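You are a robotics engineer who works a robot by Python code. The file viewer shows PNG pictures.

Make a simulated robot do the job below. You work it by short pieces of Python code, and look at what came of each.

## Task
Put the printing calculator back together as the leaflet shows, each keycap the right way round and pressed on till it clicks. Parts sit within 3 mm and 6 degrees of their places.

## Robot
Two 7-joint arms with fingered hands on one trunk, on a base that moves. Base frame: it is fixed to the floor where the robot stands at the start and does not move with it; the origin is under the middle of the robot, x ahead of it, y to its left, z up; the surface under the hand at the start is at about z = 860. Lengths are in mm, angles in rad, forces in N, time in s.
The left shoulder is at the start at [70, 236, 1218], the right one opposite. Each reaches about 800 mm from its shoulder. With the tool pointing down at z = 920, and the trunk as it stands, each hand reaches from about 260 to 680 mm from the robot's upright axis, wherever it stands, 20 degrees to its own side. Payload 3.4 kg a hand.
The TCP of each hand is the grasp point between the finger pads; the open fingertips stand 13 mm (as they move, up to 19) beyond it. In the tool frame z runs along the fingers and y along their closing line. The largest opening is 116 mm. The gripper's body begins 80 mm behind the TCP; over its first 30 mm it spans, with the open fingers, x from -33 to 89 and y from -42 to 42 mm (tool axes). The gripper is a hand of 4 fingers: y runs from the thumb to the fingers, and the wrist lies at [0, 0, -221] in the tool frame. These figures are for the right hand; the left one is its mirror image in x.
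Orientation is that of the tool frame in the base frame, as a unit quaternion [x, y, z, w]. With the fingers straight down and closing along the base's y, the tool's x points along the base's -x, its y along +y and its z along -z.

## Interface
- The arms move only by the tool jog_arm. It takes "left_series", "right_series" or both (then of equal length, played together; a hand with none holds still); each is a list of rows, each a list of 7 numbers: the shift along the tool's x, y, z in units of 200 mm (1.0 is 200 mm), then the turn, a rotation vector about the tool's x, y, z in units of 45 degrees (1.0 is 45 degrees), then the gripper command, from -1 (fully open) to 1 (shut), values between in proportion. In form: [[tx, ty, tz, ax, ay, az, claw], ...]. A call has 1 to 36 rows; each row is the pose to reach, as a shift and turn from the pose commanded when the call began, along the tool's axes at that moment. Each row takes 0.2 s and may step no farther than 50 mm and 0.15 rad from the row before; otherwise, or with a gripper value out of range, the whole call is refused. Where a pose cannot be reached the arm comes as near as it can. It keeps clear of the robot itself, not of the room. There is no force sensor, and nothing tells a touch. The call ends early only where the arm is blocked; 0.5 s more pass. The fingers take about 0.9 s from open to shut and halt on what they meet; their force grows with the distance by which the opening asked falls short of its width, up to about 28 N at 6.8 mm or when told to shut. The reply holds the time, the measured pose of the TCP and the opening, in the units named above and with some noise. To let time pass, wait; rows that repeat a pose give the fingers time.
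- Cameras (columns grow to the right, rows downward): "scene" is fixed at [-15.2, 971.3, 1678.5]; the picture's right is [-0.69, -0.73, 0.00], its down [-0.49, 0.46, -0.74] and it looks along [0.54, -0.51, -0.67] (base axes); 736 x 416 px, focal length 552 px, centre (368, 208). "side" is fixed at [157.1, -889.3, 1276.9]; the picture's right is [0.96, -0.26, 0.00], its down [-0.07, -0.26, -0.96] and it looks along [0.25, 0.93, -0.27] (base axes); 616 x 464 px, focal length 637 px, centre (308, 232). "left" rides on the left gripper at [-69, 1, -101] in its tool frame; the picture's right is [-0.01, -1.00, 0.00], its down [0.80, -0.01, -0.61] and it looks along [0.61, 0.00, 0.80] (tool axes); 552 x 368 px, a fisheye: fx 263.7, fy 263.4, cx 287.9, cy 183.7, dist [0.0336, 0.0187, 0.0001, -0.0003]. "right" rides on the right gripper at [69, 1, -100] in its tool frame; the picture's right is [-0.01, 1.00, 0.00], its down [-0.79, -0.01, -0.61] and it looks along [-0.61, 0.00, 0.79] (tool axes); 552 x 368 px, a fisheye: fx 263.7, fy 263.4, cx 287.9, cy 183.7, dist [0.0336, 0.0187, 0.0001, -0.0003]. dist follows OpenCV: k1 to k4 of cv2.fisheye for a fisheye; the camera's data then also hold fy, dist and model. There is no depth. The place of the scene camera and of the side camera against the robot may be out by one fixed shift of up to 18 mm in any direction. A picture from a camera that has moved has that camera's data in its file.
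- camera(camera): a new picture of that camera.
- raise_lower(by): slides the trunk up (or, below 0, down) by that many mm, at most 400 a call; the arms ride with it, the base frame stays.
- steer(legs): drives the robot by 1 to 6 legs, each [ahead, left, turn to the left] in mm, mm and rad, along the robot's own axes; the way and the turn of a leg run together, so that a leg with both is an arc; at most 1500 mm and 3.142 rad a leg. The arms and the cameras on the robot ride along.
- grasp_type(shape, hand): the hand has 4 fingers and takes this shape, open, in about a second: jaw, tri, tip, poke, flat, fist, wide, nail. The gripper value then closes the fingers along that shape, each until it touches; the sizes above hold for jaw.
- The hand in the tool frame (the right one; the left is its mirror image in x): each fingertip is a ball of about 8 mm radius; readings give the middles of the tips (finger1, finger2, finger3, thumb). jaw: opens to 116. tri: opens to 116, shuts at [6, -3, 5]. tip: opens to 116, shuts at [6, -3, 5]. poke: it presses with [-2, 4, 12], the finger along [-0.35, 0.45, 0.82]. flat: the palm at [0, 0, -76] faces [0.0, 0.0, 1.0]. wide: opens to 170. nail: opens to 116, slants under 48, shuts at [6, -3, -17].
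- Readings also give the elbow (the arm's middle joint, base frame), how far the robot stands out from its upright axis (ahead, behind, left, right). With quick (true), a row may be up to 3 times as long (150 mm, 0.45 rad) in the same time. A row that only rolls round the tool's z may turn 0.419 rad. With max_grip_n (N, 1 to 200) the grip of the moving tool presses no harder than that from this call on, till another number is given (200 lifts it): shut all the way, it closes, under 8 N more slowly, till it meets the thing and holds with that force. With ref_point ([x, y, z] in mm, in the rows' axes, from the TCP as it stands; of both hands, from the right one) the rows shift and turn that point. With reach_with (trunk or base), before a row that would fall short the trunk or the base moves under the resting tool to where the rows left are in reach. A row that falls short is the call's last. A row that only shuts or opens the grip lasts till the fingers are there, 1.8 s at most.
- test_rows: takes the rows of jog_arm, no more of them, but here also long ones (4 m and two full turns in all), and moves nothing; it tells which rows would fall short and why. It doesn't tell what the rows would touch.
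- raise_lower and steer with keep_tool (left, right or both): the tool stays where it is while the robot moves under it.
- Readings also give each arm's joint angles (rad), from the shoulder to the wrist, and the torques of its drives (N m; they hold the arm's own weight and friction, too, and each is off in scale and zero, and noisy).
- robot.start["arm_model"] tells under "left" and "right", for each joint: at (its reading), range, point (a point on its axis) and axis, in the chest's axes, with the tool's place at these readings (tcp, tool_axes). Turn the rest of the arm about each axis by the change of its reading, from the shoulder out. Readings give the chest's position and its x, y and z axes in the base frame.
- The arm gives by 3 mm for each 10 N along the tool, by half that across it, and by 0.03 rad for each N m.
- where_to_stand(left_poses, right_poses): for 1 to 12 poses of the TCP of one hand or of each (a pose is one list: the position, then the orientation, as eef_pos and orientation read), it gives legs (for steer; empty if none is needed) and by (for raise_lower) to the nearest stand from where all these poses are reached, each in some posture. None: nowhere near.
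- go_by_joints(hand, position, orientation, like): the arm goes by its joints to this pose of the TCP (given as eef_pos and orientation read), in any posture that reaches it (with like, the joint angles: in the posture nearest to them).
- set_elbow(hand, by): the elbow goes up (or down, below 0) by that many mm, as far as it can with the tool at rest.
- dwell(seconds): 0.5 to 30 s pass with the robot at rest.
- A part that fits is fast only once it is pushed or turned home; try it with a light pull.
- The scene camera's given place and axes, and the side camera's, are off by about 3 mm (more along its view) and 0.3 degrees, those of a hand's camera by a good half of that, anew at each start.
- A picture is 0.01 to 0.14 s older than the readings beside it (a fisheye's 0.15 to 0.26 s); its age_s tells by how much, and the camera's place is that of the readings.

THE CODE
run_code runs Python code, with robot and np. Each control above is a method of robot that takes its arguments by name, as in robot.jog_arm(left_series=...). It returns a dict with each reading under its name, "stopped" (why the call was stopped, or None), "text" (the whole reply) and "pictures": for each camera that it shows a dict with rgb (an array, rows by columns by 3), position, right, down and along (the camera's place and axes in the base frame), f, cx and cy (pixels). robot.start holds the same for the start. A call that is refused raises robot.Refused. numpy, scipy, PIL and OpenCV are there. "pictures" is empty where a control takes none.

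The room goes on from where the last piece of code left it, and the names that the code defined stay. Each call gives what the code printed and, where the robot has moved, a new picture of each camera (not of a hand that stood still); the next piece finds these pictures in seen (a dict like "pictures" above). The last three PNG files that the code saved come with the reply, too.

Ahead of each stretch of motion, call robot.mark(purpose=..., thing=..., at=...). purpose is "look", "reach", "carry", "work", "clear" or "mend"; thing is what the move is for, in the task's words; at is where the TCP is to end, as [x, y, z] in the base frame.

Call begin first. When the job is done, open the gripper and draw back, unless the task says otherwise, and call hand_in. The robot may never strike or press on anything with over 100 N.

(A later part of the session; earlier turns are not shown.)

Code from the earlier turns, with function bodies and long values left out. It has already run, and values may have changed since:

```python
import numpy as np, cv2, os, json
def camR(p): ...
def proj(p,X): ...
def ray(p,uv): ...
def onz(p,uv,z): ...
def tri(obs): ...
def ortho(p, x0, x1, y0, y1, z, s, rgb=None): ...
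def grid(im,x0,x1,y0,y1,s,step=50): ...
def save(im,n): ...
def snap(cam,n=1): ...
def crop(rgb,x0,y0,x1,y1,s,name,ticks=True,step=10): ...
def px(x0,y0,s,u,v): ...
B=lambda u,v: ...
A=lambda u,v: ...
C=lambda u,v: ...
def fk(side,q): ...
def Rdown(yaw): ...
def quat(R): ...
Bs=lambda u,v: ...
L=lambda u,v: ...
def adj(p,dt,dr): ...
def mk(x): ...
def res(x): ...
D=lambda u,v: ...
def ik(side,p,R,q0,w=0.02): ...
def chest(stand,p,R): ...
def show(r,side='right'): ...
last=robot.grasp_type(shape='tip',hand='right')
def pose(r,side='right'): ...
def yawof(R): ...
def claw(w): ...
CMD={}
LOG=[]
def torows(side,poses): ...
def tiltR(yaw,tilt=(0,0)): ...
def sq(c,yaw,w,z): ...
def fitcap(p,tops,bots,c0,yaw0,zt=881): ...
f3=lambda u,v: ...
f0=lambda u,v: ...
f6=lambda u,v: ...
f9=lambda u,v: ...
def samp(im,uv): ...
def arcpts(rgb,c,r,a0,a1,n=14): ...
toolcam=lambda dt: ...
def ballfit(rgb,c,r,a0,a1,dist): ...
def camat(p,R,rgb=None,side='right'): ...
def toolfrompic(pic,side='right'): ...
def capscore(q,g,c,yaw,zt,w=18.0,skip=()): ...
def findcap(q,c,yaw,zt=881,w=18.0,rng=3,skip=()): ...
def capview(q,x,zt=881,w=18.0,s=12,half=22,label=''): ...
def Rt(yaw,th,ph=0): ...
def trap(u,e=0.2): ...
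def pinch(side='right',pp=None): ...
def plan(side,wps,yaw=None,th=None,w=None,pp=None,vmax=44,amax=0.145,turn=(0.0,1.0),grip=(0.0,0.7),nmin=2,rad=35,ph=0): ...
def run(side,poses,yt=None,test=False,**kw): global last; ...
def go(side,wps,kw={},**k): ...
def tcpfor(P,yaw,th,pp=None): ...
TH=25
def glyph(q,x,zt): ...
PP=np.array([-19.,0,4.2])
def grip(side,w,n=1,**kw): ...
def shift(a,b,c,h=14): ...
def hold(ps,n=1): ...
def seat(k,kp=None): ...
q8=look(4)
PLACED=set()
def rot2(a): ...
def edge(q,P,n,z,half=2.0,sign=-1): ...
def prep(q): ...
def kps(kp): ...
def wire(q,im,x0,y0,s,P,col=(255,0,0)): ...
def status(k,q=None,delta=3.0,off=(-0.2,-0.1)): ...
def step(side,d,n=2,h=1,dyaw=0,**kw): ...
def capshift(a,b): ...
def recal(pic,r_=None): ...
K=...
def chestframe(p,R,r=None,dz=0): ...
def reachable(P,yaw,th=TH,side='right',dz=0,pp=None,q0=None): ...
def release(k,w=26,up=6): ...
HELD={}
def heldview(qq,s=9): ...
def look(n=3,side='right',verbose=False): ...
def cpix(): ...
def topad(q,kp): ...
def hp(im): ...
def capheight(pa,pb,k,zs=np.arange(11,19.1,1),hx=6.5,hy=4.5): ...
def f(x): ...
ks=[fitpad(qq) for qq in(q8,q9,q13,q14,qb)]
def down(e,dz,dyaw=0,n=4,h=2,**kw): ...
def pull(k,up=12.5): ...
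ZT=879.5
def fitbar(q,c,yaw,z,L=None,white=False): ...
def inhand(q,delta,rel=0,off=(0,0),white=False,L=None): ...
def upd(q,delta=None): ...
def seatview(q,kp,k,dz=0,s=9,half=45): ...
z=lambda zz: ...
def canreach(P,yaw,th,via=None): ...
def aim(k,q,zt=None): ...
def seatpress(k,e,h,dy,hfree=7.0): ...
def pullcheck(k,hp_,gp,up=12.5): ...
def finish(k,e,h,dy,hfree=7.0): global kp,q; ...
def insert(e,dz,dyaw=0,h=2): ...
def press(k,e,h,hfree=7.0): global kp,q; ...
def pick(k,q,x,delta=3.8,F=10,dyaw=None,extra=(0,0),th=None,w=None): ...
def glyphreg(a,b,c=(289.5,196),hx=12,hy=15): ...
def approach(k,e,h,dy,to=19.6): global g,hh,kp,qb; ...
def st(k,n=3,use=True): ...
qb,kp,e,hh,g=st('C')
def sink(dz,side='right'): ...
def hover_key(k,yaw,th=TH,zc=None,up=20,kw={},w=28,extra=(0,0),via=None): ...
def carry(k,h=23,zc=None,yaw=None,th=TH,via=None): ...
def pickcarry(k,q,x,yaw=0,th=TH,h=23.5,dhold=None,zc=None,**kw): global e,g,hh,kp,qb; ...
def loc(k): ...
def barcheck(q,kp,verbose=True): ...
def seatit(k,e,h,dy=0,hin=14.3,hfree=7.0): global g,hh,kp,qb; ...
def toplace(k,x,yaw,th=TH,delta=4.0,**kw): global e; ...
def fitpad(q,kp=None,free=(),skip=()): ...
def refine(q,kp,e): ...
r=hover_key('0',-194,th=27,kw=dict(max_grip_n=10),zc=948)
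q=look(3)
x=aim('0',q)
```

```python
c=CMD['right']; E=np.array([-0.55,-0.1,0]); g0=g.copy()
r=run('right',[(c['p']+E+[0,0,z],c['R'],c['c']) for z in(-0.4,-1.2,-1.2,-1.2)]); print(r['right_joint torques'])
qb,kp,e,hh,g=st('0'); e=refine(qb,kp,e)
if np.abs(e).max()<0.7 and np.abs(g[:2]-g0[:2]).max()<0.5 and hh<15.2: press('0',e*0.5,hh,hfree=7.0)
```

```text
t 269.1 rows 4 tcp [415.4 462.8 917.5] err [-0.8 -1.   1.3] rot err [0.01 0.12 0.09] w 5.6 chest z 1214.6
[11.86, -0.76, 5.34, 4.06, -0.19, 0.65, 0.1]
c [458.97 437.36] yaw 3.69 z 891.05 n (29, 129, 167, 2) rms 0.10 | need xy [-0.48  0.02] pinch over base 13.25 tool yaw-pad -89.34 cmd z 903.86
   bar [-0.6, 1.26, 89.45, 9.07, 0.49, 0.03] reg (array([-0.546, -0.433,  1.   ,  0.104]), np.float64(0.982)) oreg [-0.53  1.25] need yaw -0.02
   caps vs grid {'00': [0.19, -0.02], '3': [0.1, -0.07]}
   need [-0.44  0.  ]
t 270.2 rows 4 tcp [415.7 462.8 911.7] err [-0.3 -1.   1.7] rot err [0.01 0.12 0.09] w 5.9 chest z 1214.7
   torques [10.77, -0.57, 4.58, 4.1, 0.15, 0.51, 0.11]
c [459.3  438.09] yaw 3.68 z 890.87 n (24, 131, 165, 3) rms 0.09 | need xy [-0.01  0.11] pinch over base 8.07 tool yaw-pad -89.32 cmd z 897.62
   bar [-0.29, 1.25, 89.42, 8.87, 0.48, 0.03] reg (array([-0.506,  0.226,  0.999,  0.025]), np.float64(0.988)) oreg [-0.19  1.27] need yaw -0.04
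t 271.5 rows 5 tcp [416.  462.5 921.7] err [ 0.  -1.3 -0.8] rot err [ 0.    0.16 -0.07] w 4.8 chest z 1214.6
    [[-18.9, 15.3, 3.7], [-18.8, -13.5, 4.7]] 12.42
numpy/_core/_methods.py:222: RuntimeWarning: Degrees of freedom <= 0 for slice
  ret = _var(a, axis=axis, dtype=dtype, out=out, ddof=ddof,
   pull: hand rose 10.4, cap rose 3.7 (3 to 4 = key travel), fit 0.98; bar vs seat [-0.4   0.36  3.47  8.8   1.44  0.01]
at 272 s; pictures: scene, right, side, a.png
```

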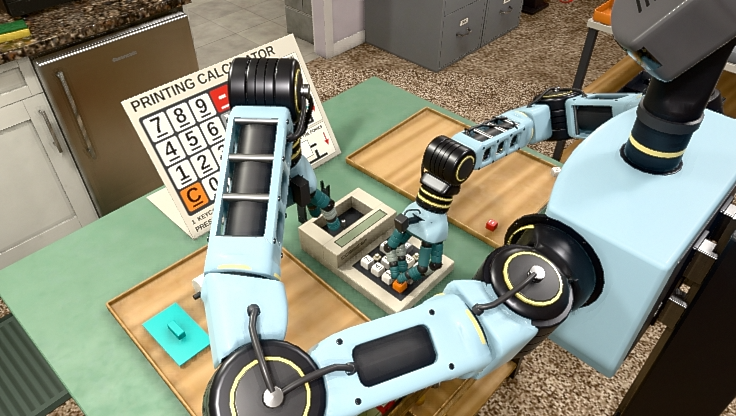

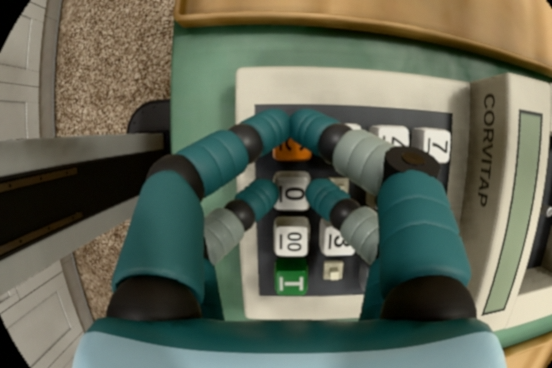

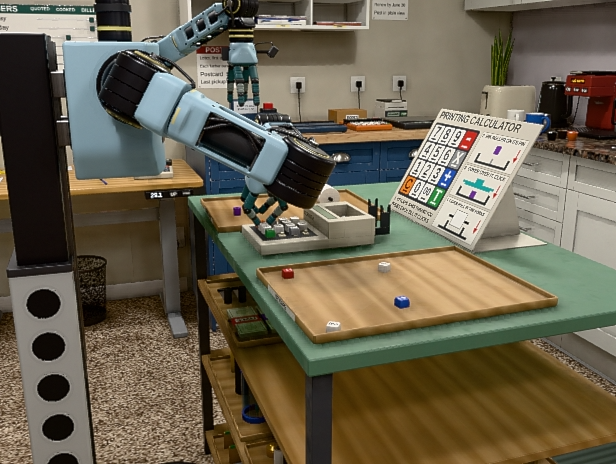

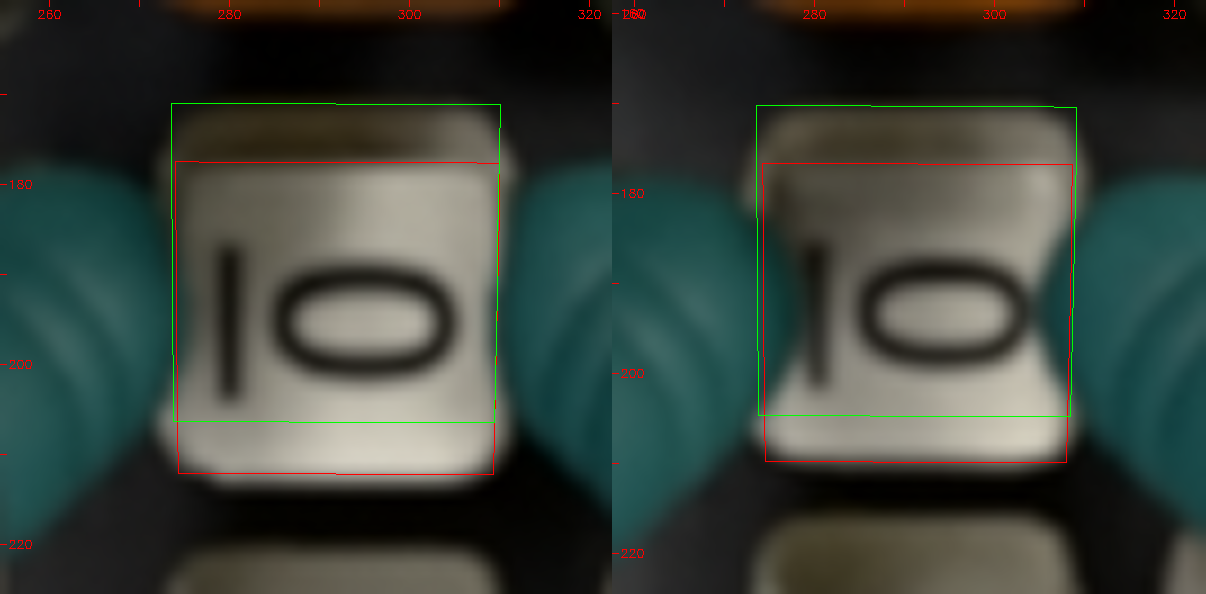

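```python
PLACED.add('0'); K['+']=(561,14,7)
# stem height from an earlier view
pp_=topad(q8,ks[0]); ims=[]
for z in(0,5,6,7):
    c_=loc('C'); im=np.clip(ortho(pp_,c_[0]-9,c_[0]+9,c_[1]-9,c_[1]+9,z,16),0,255).astype(np.uint8).copy(); cv2.rectangle(im,(144-44,144-44),(144+44,144+44),(255,0,0),1); ims.append(im)
save(np.hstack(ims),'b.png')
r=hover_key('+',7,th=25,kw=dict(max_grip_n=3),zc=944,w=26,up=18)
q=look(3); qa=q; x=aim('+',q); print(r['right_joint angles'],r['right_elbow'])
save(capview(q,x,zt=ZT,s=9,half=35,w=17.7),'a.png')
```

```text
t 275.3 rows 16 tcp [546.7   9.1 917.6] err [ 1.  -3.  -0.7] rot err [-0.16 -0.14  0.2 ] w 25.5 chest z 1216.3
t 277.0 rows 5 tcp [544.1  10.7 909.8] err [-1.6 -1.4  0.5] rot err [-0.1  -0.02 -0.05] w 25.5 chest z 1216.3
+ edges [561.97  15.25  10.23] bar [562.36  15.11  10.62   9.82   0.89   0.01] pinch [560.41  13.03 897.95] tool yaw 6.98
[1.175, 0.939, -1.297, 1.286, 1.475, -1.88, -1.304] [344.3, -62.7, 1151.5]
at 277 s; pictures: scene, right, side, b.png, a.png
```

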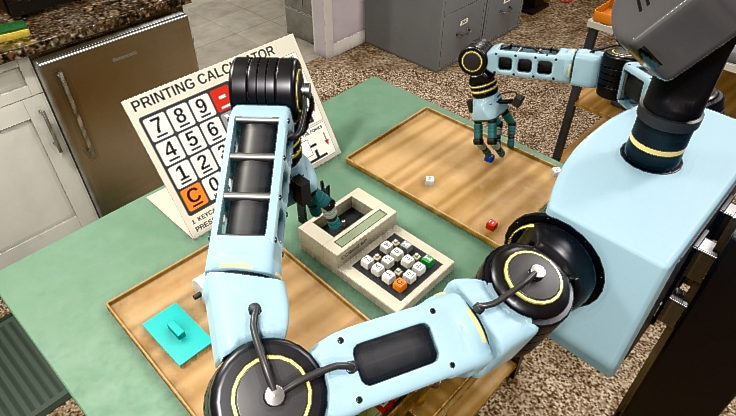

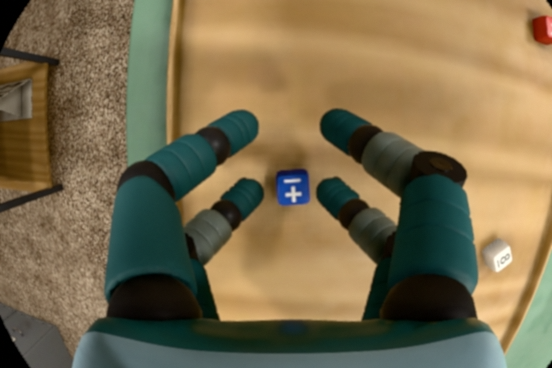

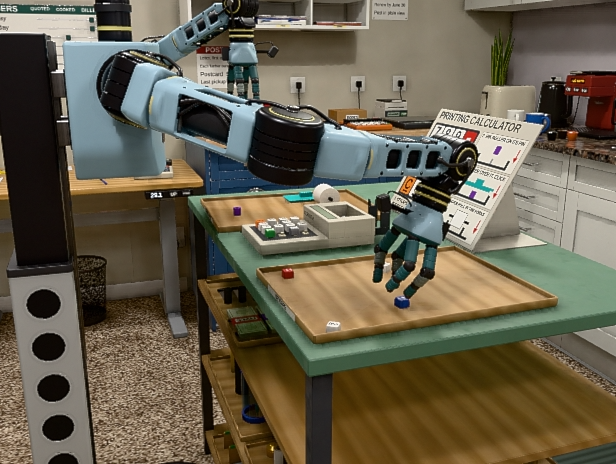

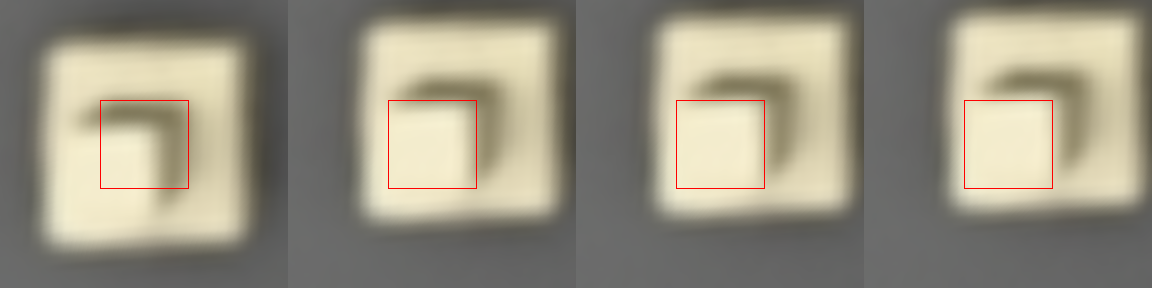

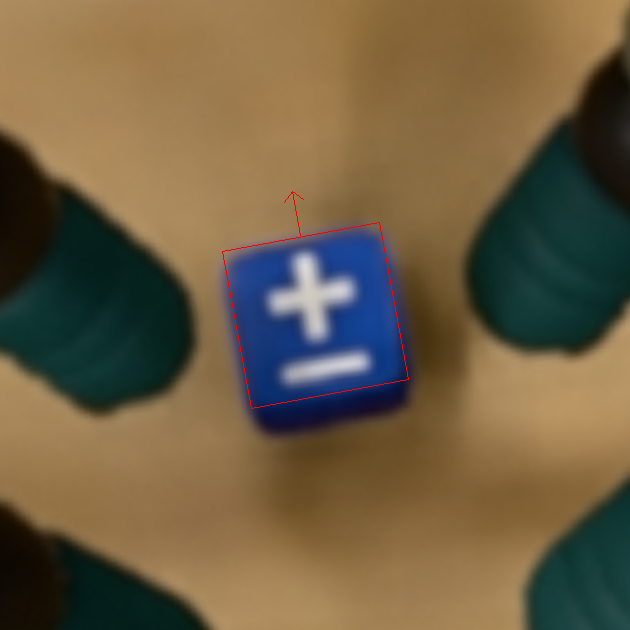

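```python
def tohard(k,x,yaw,th=TH,delta=2.2,F=3,zc=None,**kw):
    global qb,kp,e,hh,g
    qq=pick(k,qa,x,delta=delta,F=F,**kw); v0=heldview(qq); HELD['dpick']=HELD['delta']; save(v0,'a.png')
    t=last['right_fingertips']
    if not(29<t[1][1]-t[2][1]<37): print('CHECK THE GRIP'); return
    r=carry(k,h=29,th=th,yaw=yaw,zc=zc or 948)
    if r is None: return
    print(r['right_fingertips'][1:3]); HELD['delta']-=0.5
    qb,kp,e,hh,g=st(k); e=refine(qb,kp,e); save(np.hstack([v0,heldview(qb)]),'a.png')
tohard('+',x,4)
```

```text
t 279.9 rows 6 tcp [547.4  13.3 891.6] err [-0.4  0.   2.9] rot err [-0.03  0.28  0.13] w 4.5 chest z 1216.3
[[19.1, 4.2, 5.4], [-19.0, 16.2, 4.9], [-19.1, -15.3, 5.7], [19.3, -6.6, 4.2]]
held + pinch [562.21  16.35 878.04] delta 1.5 off [1.11 0.64] rel yaw -0.67 bar [9.58 0.82 0.01] edges-bar [-0.34  0.14  0.28]
t 284.2 rows 15 tcp [432.2 395.3 941.5] err [ 0.2  0.6 -0.1] rot err [-0.04 -0.04  0.25] w 3.6 chest z 1214.9
t 285.3 rows 5 tcp [430.5 395.4 931.1] err [-1.5  0.7  0.5] rot err [-0.16  0.09  0.28] w 3.6 chest z 1214.9
[[-19.3, 15.7, 3.6], [-19.1, -15.3, 5.7]]
c [458.01 438.22] yaw 3.66 z 890.03 n (15, 126, 149, 3) rms 0.14 | need xy [-0.08 -0.54] pinch over base 28.60 tool yaw-pad 0.94 cmd z 918.80
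   bar [1.4, 0.54, -0.59, 9.28, 0.69, 0.01] reg (array([-0.422,  0.092,  0.988,  0.194]), np.float64(0.975)) oreg [1.3  0.43] need yaw -0.19
   caps vs grid {'0': [0.22, -0.04], '9': [-0.02, -0.0], 'C': [0.16, -0.05]}
   need [-0.04 -0.55]
at 285 s; pictures: scene, right, side, a.png
```

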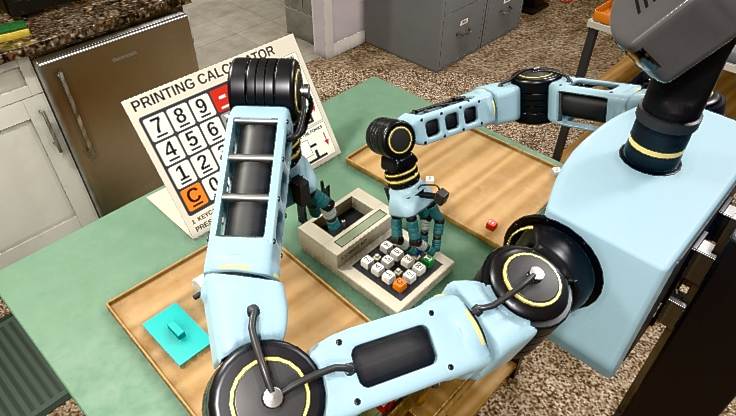

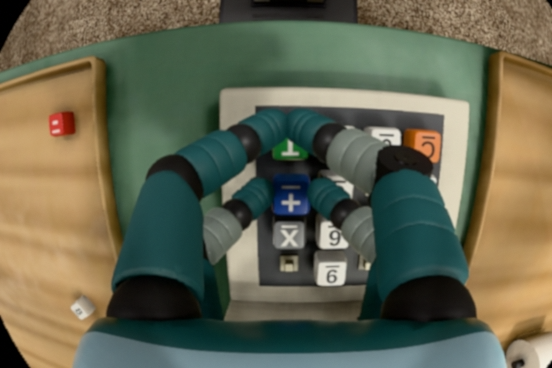

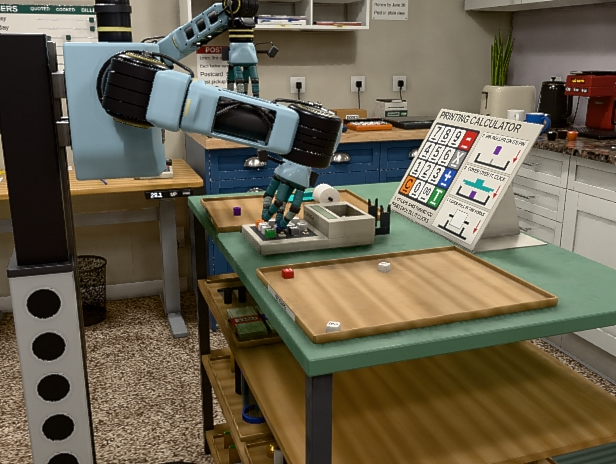

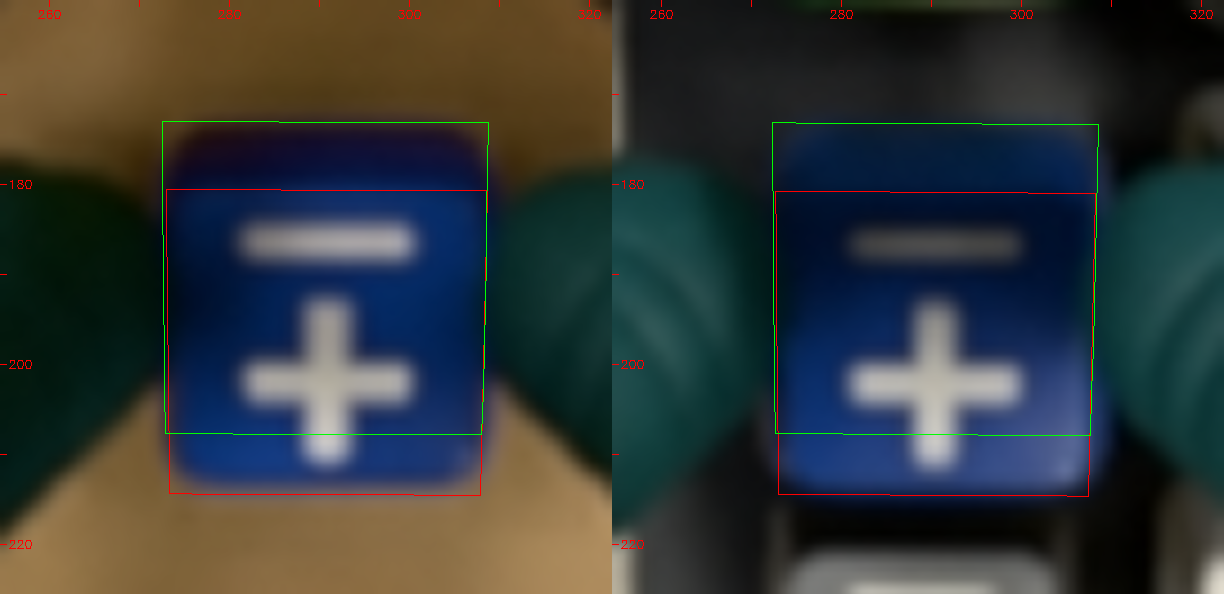

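```python
print(last['right_joint torques'])
e=approach('+',e*0.9,hh,0,to=21.0); e=refine(qb,kp,e); print(last['right_joint torques'],last['right_fingertips'][1:3])
save(seatview(qb,kp,'+',dz=hh+HELD['delta']-15,s=9,half=50),'a.png')
```

```text
[14.22, -0.62, 5.81, 2.78, 0.48, 0.14, 0.1]
t 286.4 rows 5 tcp [430.6 392.2 924. ] err [-1.3 -2.   1. ] rot err [-0.16  0.09  0.28] w 3.6 chest z 1214.9
c [458.44 436.94] yaw 3.71 z 890.53 n (22, 125, 149, 3) rms 0.12 | need xy [-0.01  0.49] pinch over base 21.19 tool yaw-pad 0.90 cmd z 911.20
   bar [1.41, 0.47, -0.53, 9.32, 0.7, 0.01] reg (array([-0.615,  0.08 ,  0.988,  0.153]), np.float64(0.975)) oreg [1.29 0.33] need yaw -0.19
   caps vs grid {'0': [0.12, -0.02], '9': [-0.01, -0.13], 'C': [0.15, -0.23]}
   need [0.03 0.44]
[14.01, -0.04, 5.18, 3.24, 0.55, 0.17, 0.16] [[-19.3, 15.7, 3.6], [-19.1, -15.3, 5.7]]
at 286 s; pictures: scene, right, side, a.png
```

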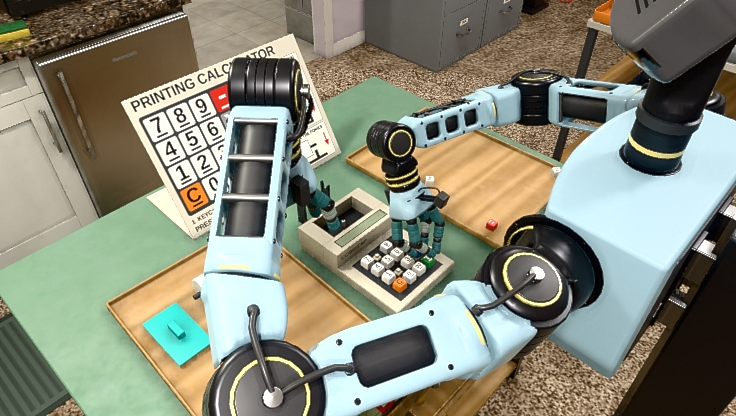

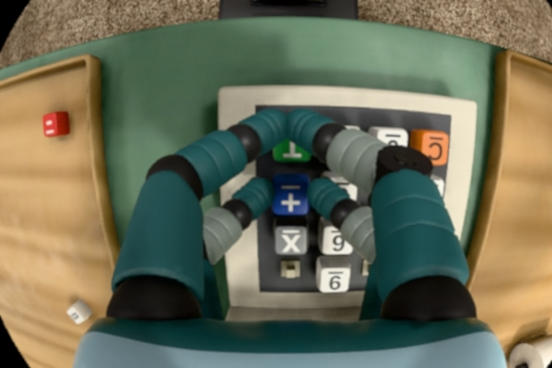

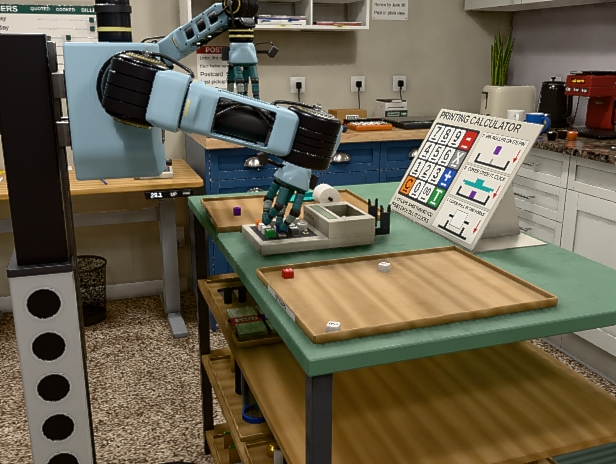

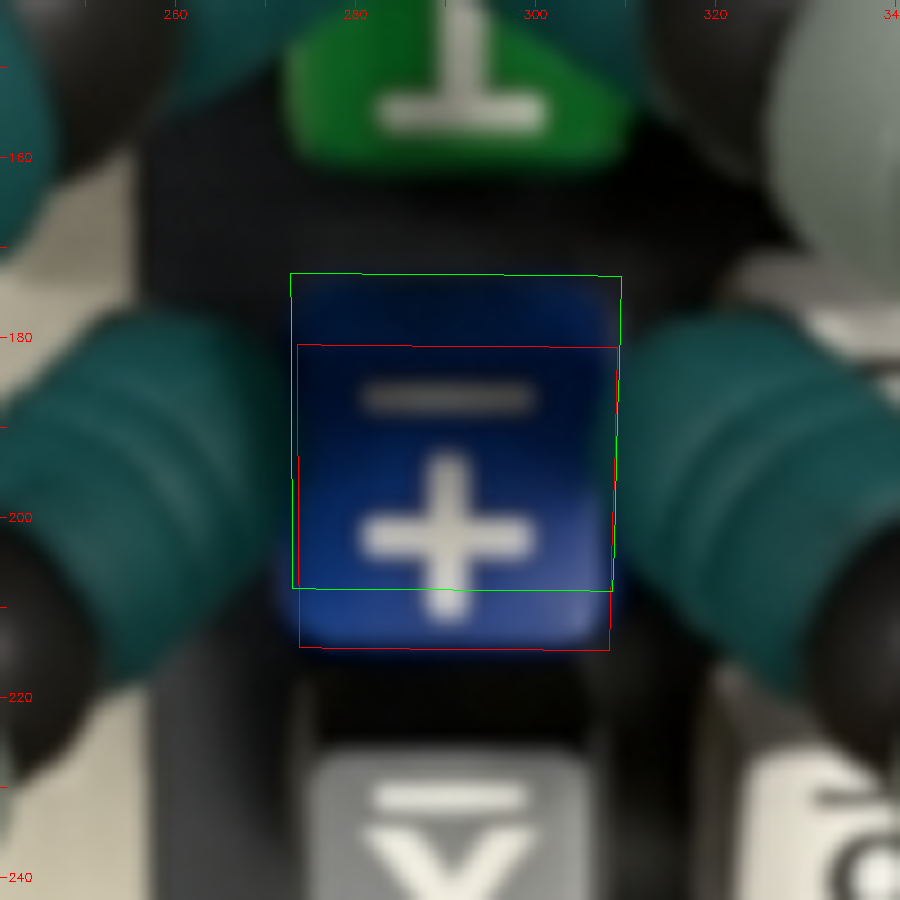

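```python
robot.mark(purpose='work',thing='keycap +',at=[round(float(v),1) for v in CMD['right']['p']+[0,0.3,-3]])
c=CMD['right']; E=np.array([0.0,0.32,0])
r=run('right',[(c['p']+E+[0,0,z],c['R'],c['c']) for z in(-0.8,-2,-3,-3,-3)]); print(r['right_joint torques'],r['right_fingertips'][1:3])
qb,kp,e,hh,g=st('+'); e=refine(qb,kp,e)
save(seatview(qb,kp,'+',dz=hh+HELD['delta']-15,s=9,half=50),'a.png')
```

```text
t 287.5 rows 5 tcp [430.5 393.7 922.3] err [-1.4 -0.9  2.3] rot err [-0.04  0.09  0.25] w 3.3 chest z 1214.9
[13.01, -1.1, 4.69, 2.59, -0.04, 0.48, 0.11] [[-18.5, 14.8, 4.0], [-18.7, -17.0, 4.5]]
c [457.98 437.84] yaw 3.64 z 891.35 n (21, 124, 148, 3) rms 0.12 | need xy [-0.47  1.14] pinch over base 19.26 tool yaw-pad 0.94 cmd z 908.20
   bar [1.4, -0.18, -1.13, 9.3, 0.72, 0.01] reg (array([-1.785,  0.108,  0.989,  0.598]), np.float64(0.978)) oreg [ 1.3  -0.26] need yaw 0.28
   caps vs grid {'0': [0.22, -0.09], '9': [-0.0, -0.13], 'C': [0.19, -0.13]}
   need [-0.41  1.09]
at 288 s; pictures: scene, side, a.png
```

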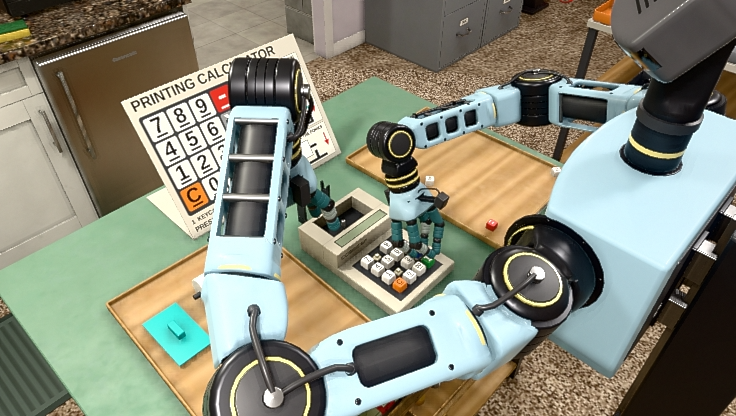

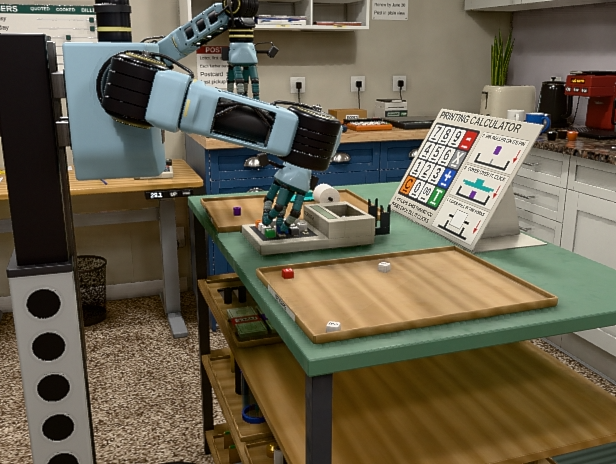

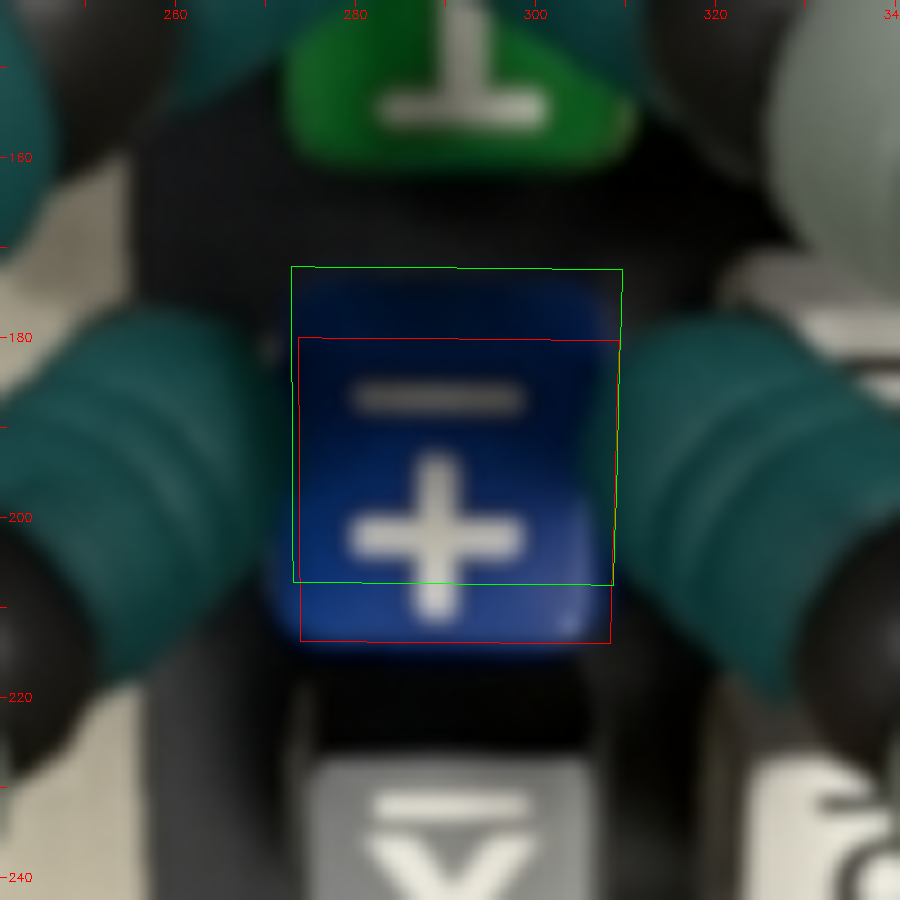

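```python
qn=look(8); pm=qn['tcp']+qn['R']@PP
def blue(q): 
    g=q['rgb'][...,2]-0.5*(q['rgb'][...,0]+q['rgb'][...,1]); return g
ims=[]
for qq in(HELD['q'],qn):
    g_=blue(qq)[160:226,255:323]; im=cv2.resize(np.clip(g_*8+20,0,255).astype(np.uint8),None,fx=10,fy=10,interpolation=cv2.INTER_CUBIC); im=np.dstack([im]*3).copy()
    if qq is qn:
        c_=seat('+',kp); zb=pm[2]+1-15; wire(qn,im,255,160,10,sq(c_,kp['yaw'],20,zb),(0,255,0)); wire(qn,im,255,160,10,sq(c_,kp['yaw'],17.7,zb+15))
    ims.append(im)
save(np.hstack(ims),'a.png')
for qq in(HELD['q'],qn):
    g_=blue(qq); out=[]
    for row in(174,175,176,177,178,180,208,210):
        v=g_[row,262:318]; lvl=np.median(v[20:36]); bg=min(v[:4].mean(),v[-4:].mean()); th_=(lvl+max(bg,0))/2; xs=np.arange(262,318); i=np.where(v>th_)[0]
        l=np.interp(th_,v[i[0]-1:i[0]+1],xs[i[0]-1:i[0]+1]); r_=np.interp(th_,v[i[-1]:i[-1]+2][::-1],xs[i[-1]:i[-1]+2][::-1]); out.append((row,round((l+r_)/2,1),round(r_-l,1)))
    print(out)
print(proj(qn,[*seat('+',kp),pm[2]-14]),proj(qn,[*seat('+',kp),pm[2]+1]))
```

```text
[(174, np.float64(294.5), np.float64(15.7)), (175, np.float64(294.2), np.float64(21.3)), (176, np.float64(294.0), np.float64(24.3)), (177, np.float64(293.5), np.float64(27.0)), (178, np.float64(292.3), np.float64(30.8)), (180, np.float64(291.5), np.float64(33.8)), (208, np.float64(290.8), np.float64(33.6)), (210, np.float64(290.8), np.float64(32.5))]
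[(174, np.float64(290.0), np.float64(34.0)), (175, np.float64(290.1), np.float64(34.9)), (176, np.float64(290.2), np.float64(35.6)), (177, np.float64(290.2), np.float64(36.0)), (178, np.float64(290.3), np.float64(35.8)), (180, np.float64(290.8), np.float64(34.9)), (208, np.float64(289.6), np.float64(36.6)), (210, np.float64(289.4), np.float64(36.0))]
[[291.08490855 190.14641254]] [[291.30252083 197.3072157 ]]
at 288 s; pictures: a.png
```

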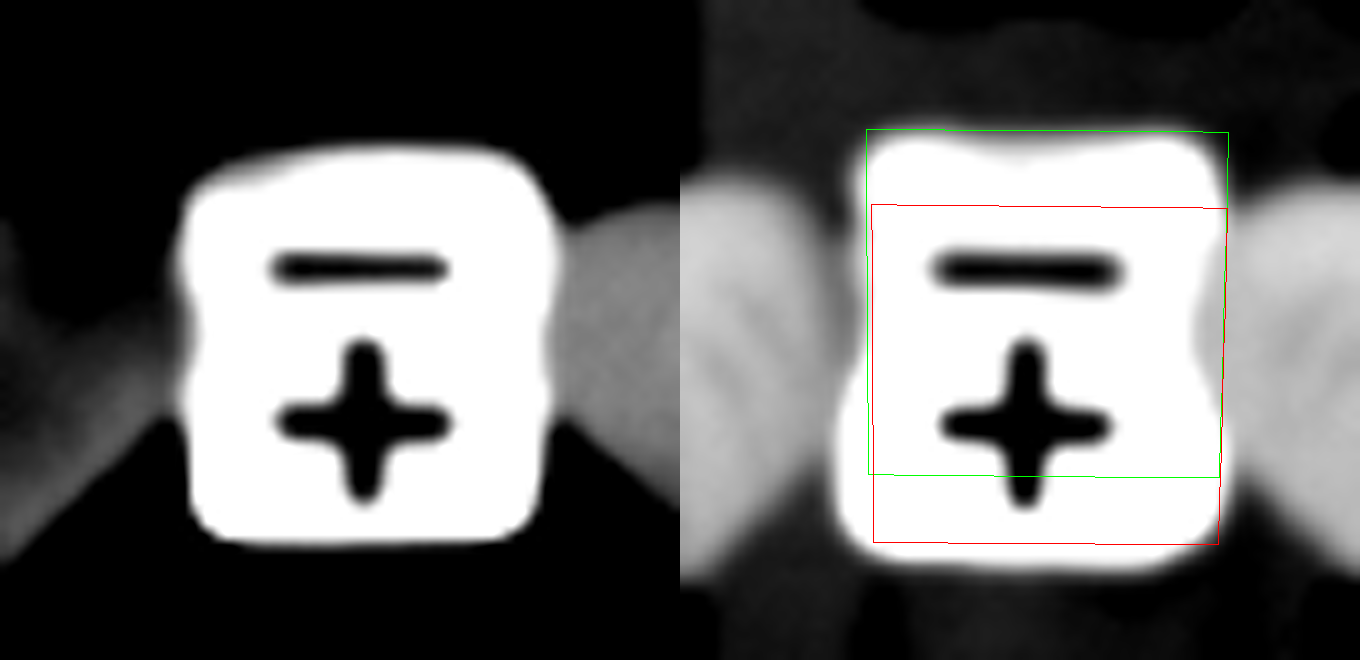

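```python
c=CMD['right']; E=np.array([-0.25,0.7,0])
r=run('right',[(c['p']+E+[0,0,z],c['R'],c['c']) for z in(-0.3,-0.9,-0.9,-0.9)]); print(r['right_joint torques'],r['right_fingertips'][1:3])
qb,kp,e,hh,g=st('+',n=5)
def lowedge(q,k,kp,f,rows=(174,175,176,177)):
    g_=f(q); out=[]
    for row in rows:
        v=g_[row,262:320]; lvl=np.median(v[20:38]); bg=min(v[:4].mean(),v[-4:].mean()); th_=(lvl+max(bg,0))/2; xs=np.arange(262,320); i=np.where(v>th_)[0]
        i=i[(i>3)&(i<54)]
        l=np.interp(th_,v[i[0]-1:i[0]+1],xs[i[0]-1:i[0]+1]); r_=np.interp(th_,v[i[-1]:i[-1]+2][::-1],xs[i[-1]:i[-1]+2][::-1]); out.append((row,round(float(l+r_)/2,1),round(float(r_-l),1)))
    pm=q['tcp']+q['R']@PP; print('   low edge',out,'axis at',proj(q,[*seat(k,kp),pm[2]-14]).round(1))
lowedge(qb,'+',kp,blue)
save(seatview(qb,kp,'+',dz=hh+HELD['delta']-15,s=9,half=50),'a.png')
```

```text
t 288.4 rows 4 tcp [430.9 393.8 921.9] err [-0.8 -1.5  2.8] rot err [-0.04 -0.04  0.25] w 3.0 chest z 1213.8
[13.23, -0.89, 4.32, 2.23, -0.06, 0.53, 0.17] [[-18.5, 14.8, 4.0], [-18.7, -17.0, 4.5]]
c [457.94 437.79] yaw 3.67 z 891.55 n (21, 122, 146, 3) rms 0.12 | need xy [-0.88  1.54] pinch over base 18.69 tool yaw-pad 0.90 cmd z 907.30
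   bar [1.38, -0.7, -1.45, 9.14, 0.72, 0.01] reg (array([-2.859,  0.018,  0.988,  0.967]), np.float64(0.98)) oreg [ 1.25 -0.8 ] need yaw 0.66
   low edge [(174, 289.0, 34.2), (175, 289.0, 35.7), (176, 289.1, 36.7), (177, 289.0, 37.0)] axis at [[290.9 189.4]]
at 288 s; pictures: scene, side, a.png
```

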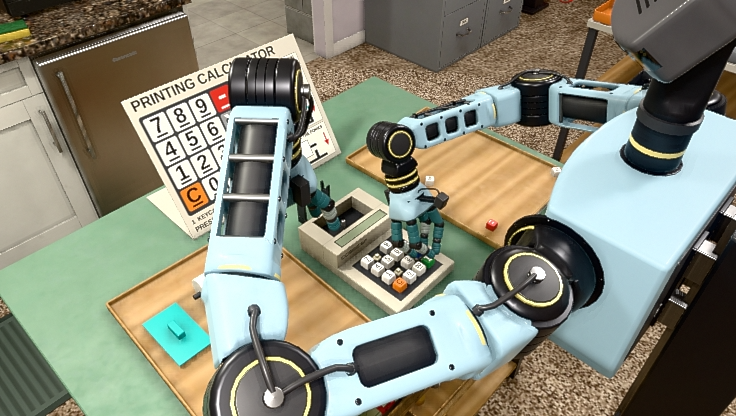

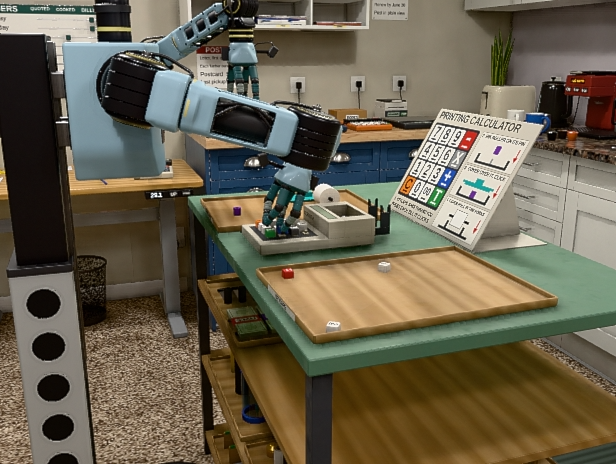

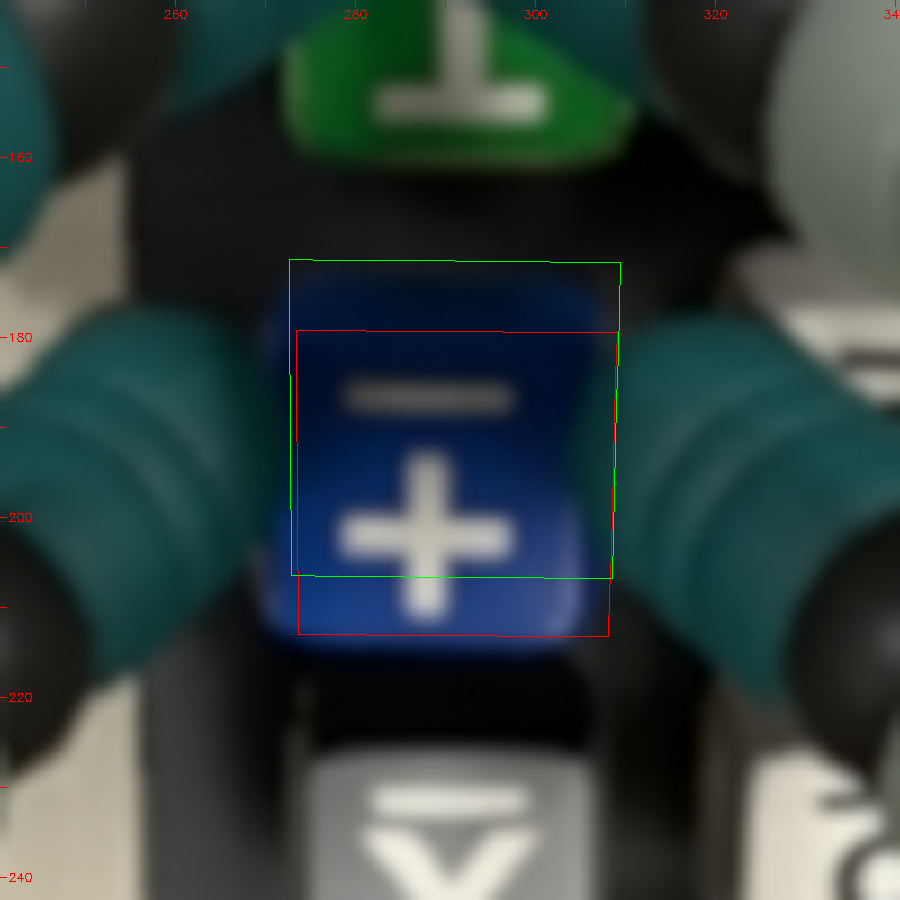

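```python
import inspect
print(HELD.keys(), {k:v for k,v in HELD.items() if k!='q'})
qb,kp,e,hh,g=st('+')
save(heldview(qb),'a.png')
```

```text
dict_keys(['k', 'q', 'off', 'rel', 'delta', 'x', 'zt', 'th', 'ok', 'dpick', 'rel0', 'dy']) {'k': '+', 'off': array([ 1.28595852, -0.7710097 ]), 'rel': np.float64(-1.5619259232827047), 'delta': np.float64(0.9603561993587846), 'x': array([563.18397069,  17.18748733,   9.95486417]), 'zt': 879.5, 'th': 25, 'ok': np.True_, 'dpick': np.float64(1.4603561993587846), 'rel0': np.float64(-0.6682702370792981), 'dy': np.float64(0.6579872940672828)}
c [457.94 437.79] yaw 3.67 z 891.56 n (21, 123, 147, 3) rms 0.12 | need xy [-0.88  1.54] pinch over base 18.69 tool yaw-pad 0.91 cmd z 907.30
   bar [1.37, -0.7, -1.41, 9.12, 0.71, 0.01] reg (array([-2.86 ,  0.015,  0.988,  0.96 ]), np.float64(0.979)) oreg [ 1.25 -0.8 ] need yaw 0.64
at 288 s; pictures: a.png
```

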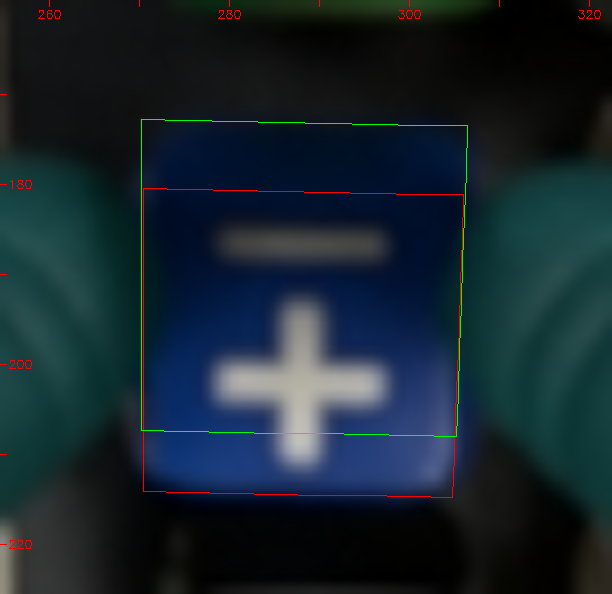

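```python
print(last['right_fingertips'], last['right_joint torques'])
lowedge(qb,'+',kp,blue)
save(seatview(qb,kp,'+',dz=0,s=6,half=70),'a.png')
save(crop(qb['rgb'],0,0,552,368,2,None),'b.png')
for L in LOG[-8:]: print(round(L['time_s'],1),L['cmd']['p'].round(2),L['right_fingertips'][1:3],L['right_joint torques'][:4])
```

```text
[[19.1, 4.2, 5.4], [-18.5, 14.8, 4.0], [-18.7, -17.0, 4.5], [18.9, -6.8, 4.6]] [13.23, -0.89, 4.32, 2.23, -0.06, 0.53, 0.17]
   low edge [(174, 288.9, 34.6), (175, 289.1, 35.8), (176, 289.1, 36.8), (177, 289.1, 37.0)] axis at [[290.9 189.4]]
275.3 [545.67  12.12 918.34] [[-18.4, 21.0, 4.4], [-19.1, -21.5, 5.2]] [14.0, 2.23, 4.95, 2.17]
277.0 [545.67  12.12 909.34] [[-18.4, 21.0, 4.4], [-19.1, -21.5, 5.2]] [14.19, 3.19, 4.95, 2.22]
279.9 [547.77  13.28 888.68] [[-19.0, 16.2, 4.9], [-19.1, -15.3, 5.7]] [14.43, 2.66, 4.95, 2.26]
284.2 [431.96 394.73 941.64] [[-19.3, 15.7, 3.6], [-19.1, -15.3, 5.7]] [14.88, -0.18, 5.28, 3.42]
285.3 [431.96 394.73 930.64] [[-19.3, 15.7, 3.6], [-19.1, -15.3, 5.7]] [14.22, -0.62, 5.81, 2.78]
286.4 [431.93 394.23 923.04] [[-19.3, 15.7, 3.6], [-19.1, -15.3, 5.7]] [14.01, -0.04, 5.18, 3.24]
287.5 [431.93 394.55 920.04] [[-18.5, 14.8, 4.0], [-18.7, -17.0, 4.5]] [13.01, -1.1, 4.69, 2.59]
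288.4 [431.68 395.25 919.14] [[-18.5, 14.8, 4.0], [-18.7, -17.0, 4.5]] [13.23, -0.89, 4.32, 2.23]
at 288 s; pictures: a.png, b.png
```

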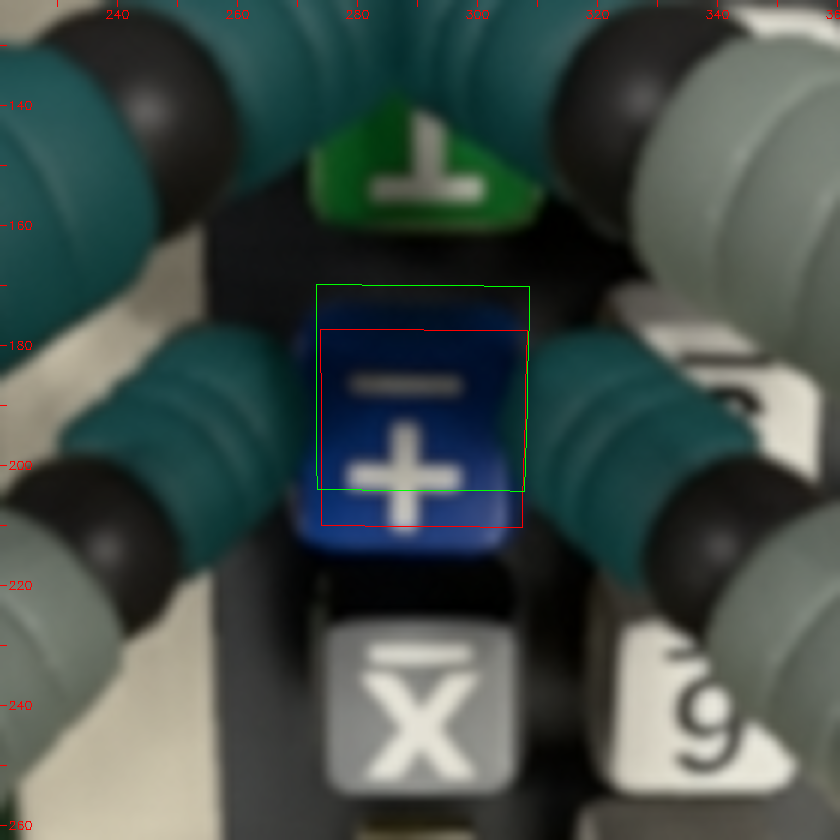

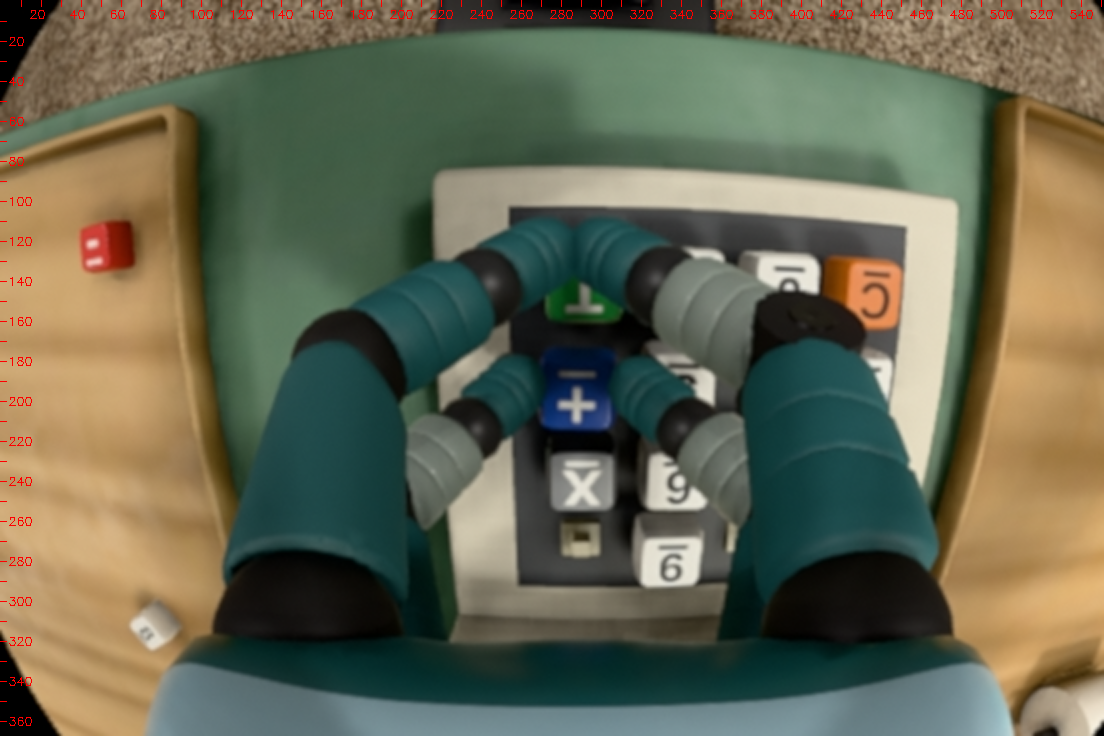

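```python
robot.mark(purpose='carry',thing='keycap +',at=[431.7,394.8,921.7])
r=step('right',[-0.1,-0.45,2.6],n=2,h=3); print(r['right_fingertips'][1:3],r['right_joint torques'])
qb,kp,e,hh,g=st('+'); e=refine(qb,kp,e); lowedge(qb,'+',kp,blue)
save(np.hstack([heldview(qb),seatview(qb,kp,'+',dz=5,half=33)]),'a.png')
```

```text
t 289.5 rows 5 tcp [430.8 394.  922.4] err [-0.8 -0.8  0.7] rot err [-0.06 -0.04  0.14] w 3.1 chest z 1214.5
[[-18.5, 14.8, 4.0], [-18.7, -17.0, 4.5]] [14.31, -0.98, 5.36, 3.0, 0.58, 0.48, 0.12]
c [458.62 437.71] yaw 3.66 z 890.71 n (22, 122, 146, 3) rms 0.12 | need xy [-0.25  1.2 ] pinch over base 19.57 tool yaw-pad 0.85 cmd z 909.90
   bar [1.33, -0.86, -1.82, 9.22, 0.71, 0.01] reg (array([-2.915, -0.096,  0.985,  0.908]), np.float64(0.979)) oreg [ 1.19 -0.83] need yaw 0.83
   caps vs grid {'0': [0.18, -0.11], '9': [-0.03, -0.14], 'C': [0.17, -0.17]}
   need [-0.2   1.15]
   low edge [(174, 289.1, 34.9), (175, 289.1, 35.8), (176, 289.0, 36.5), (177, 289.0, 36.9)] axis at [[290.1 190.3]]
at 290 s; pictures: scene, side, a.png
```

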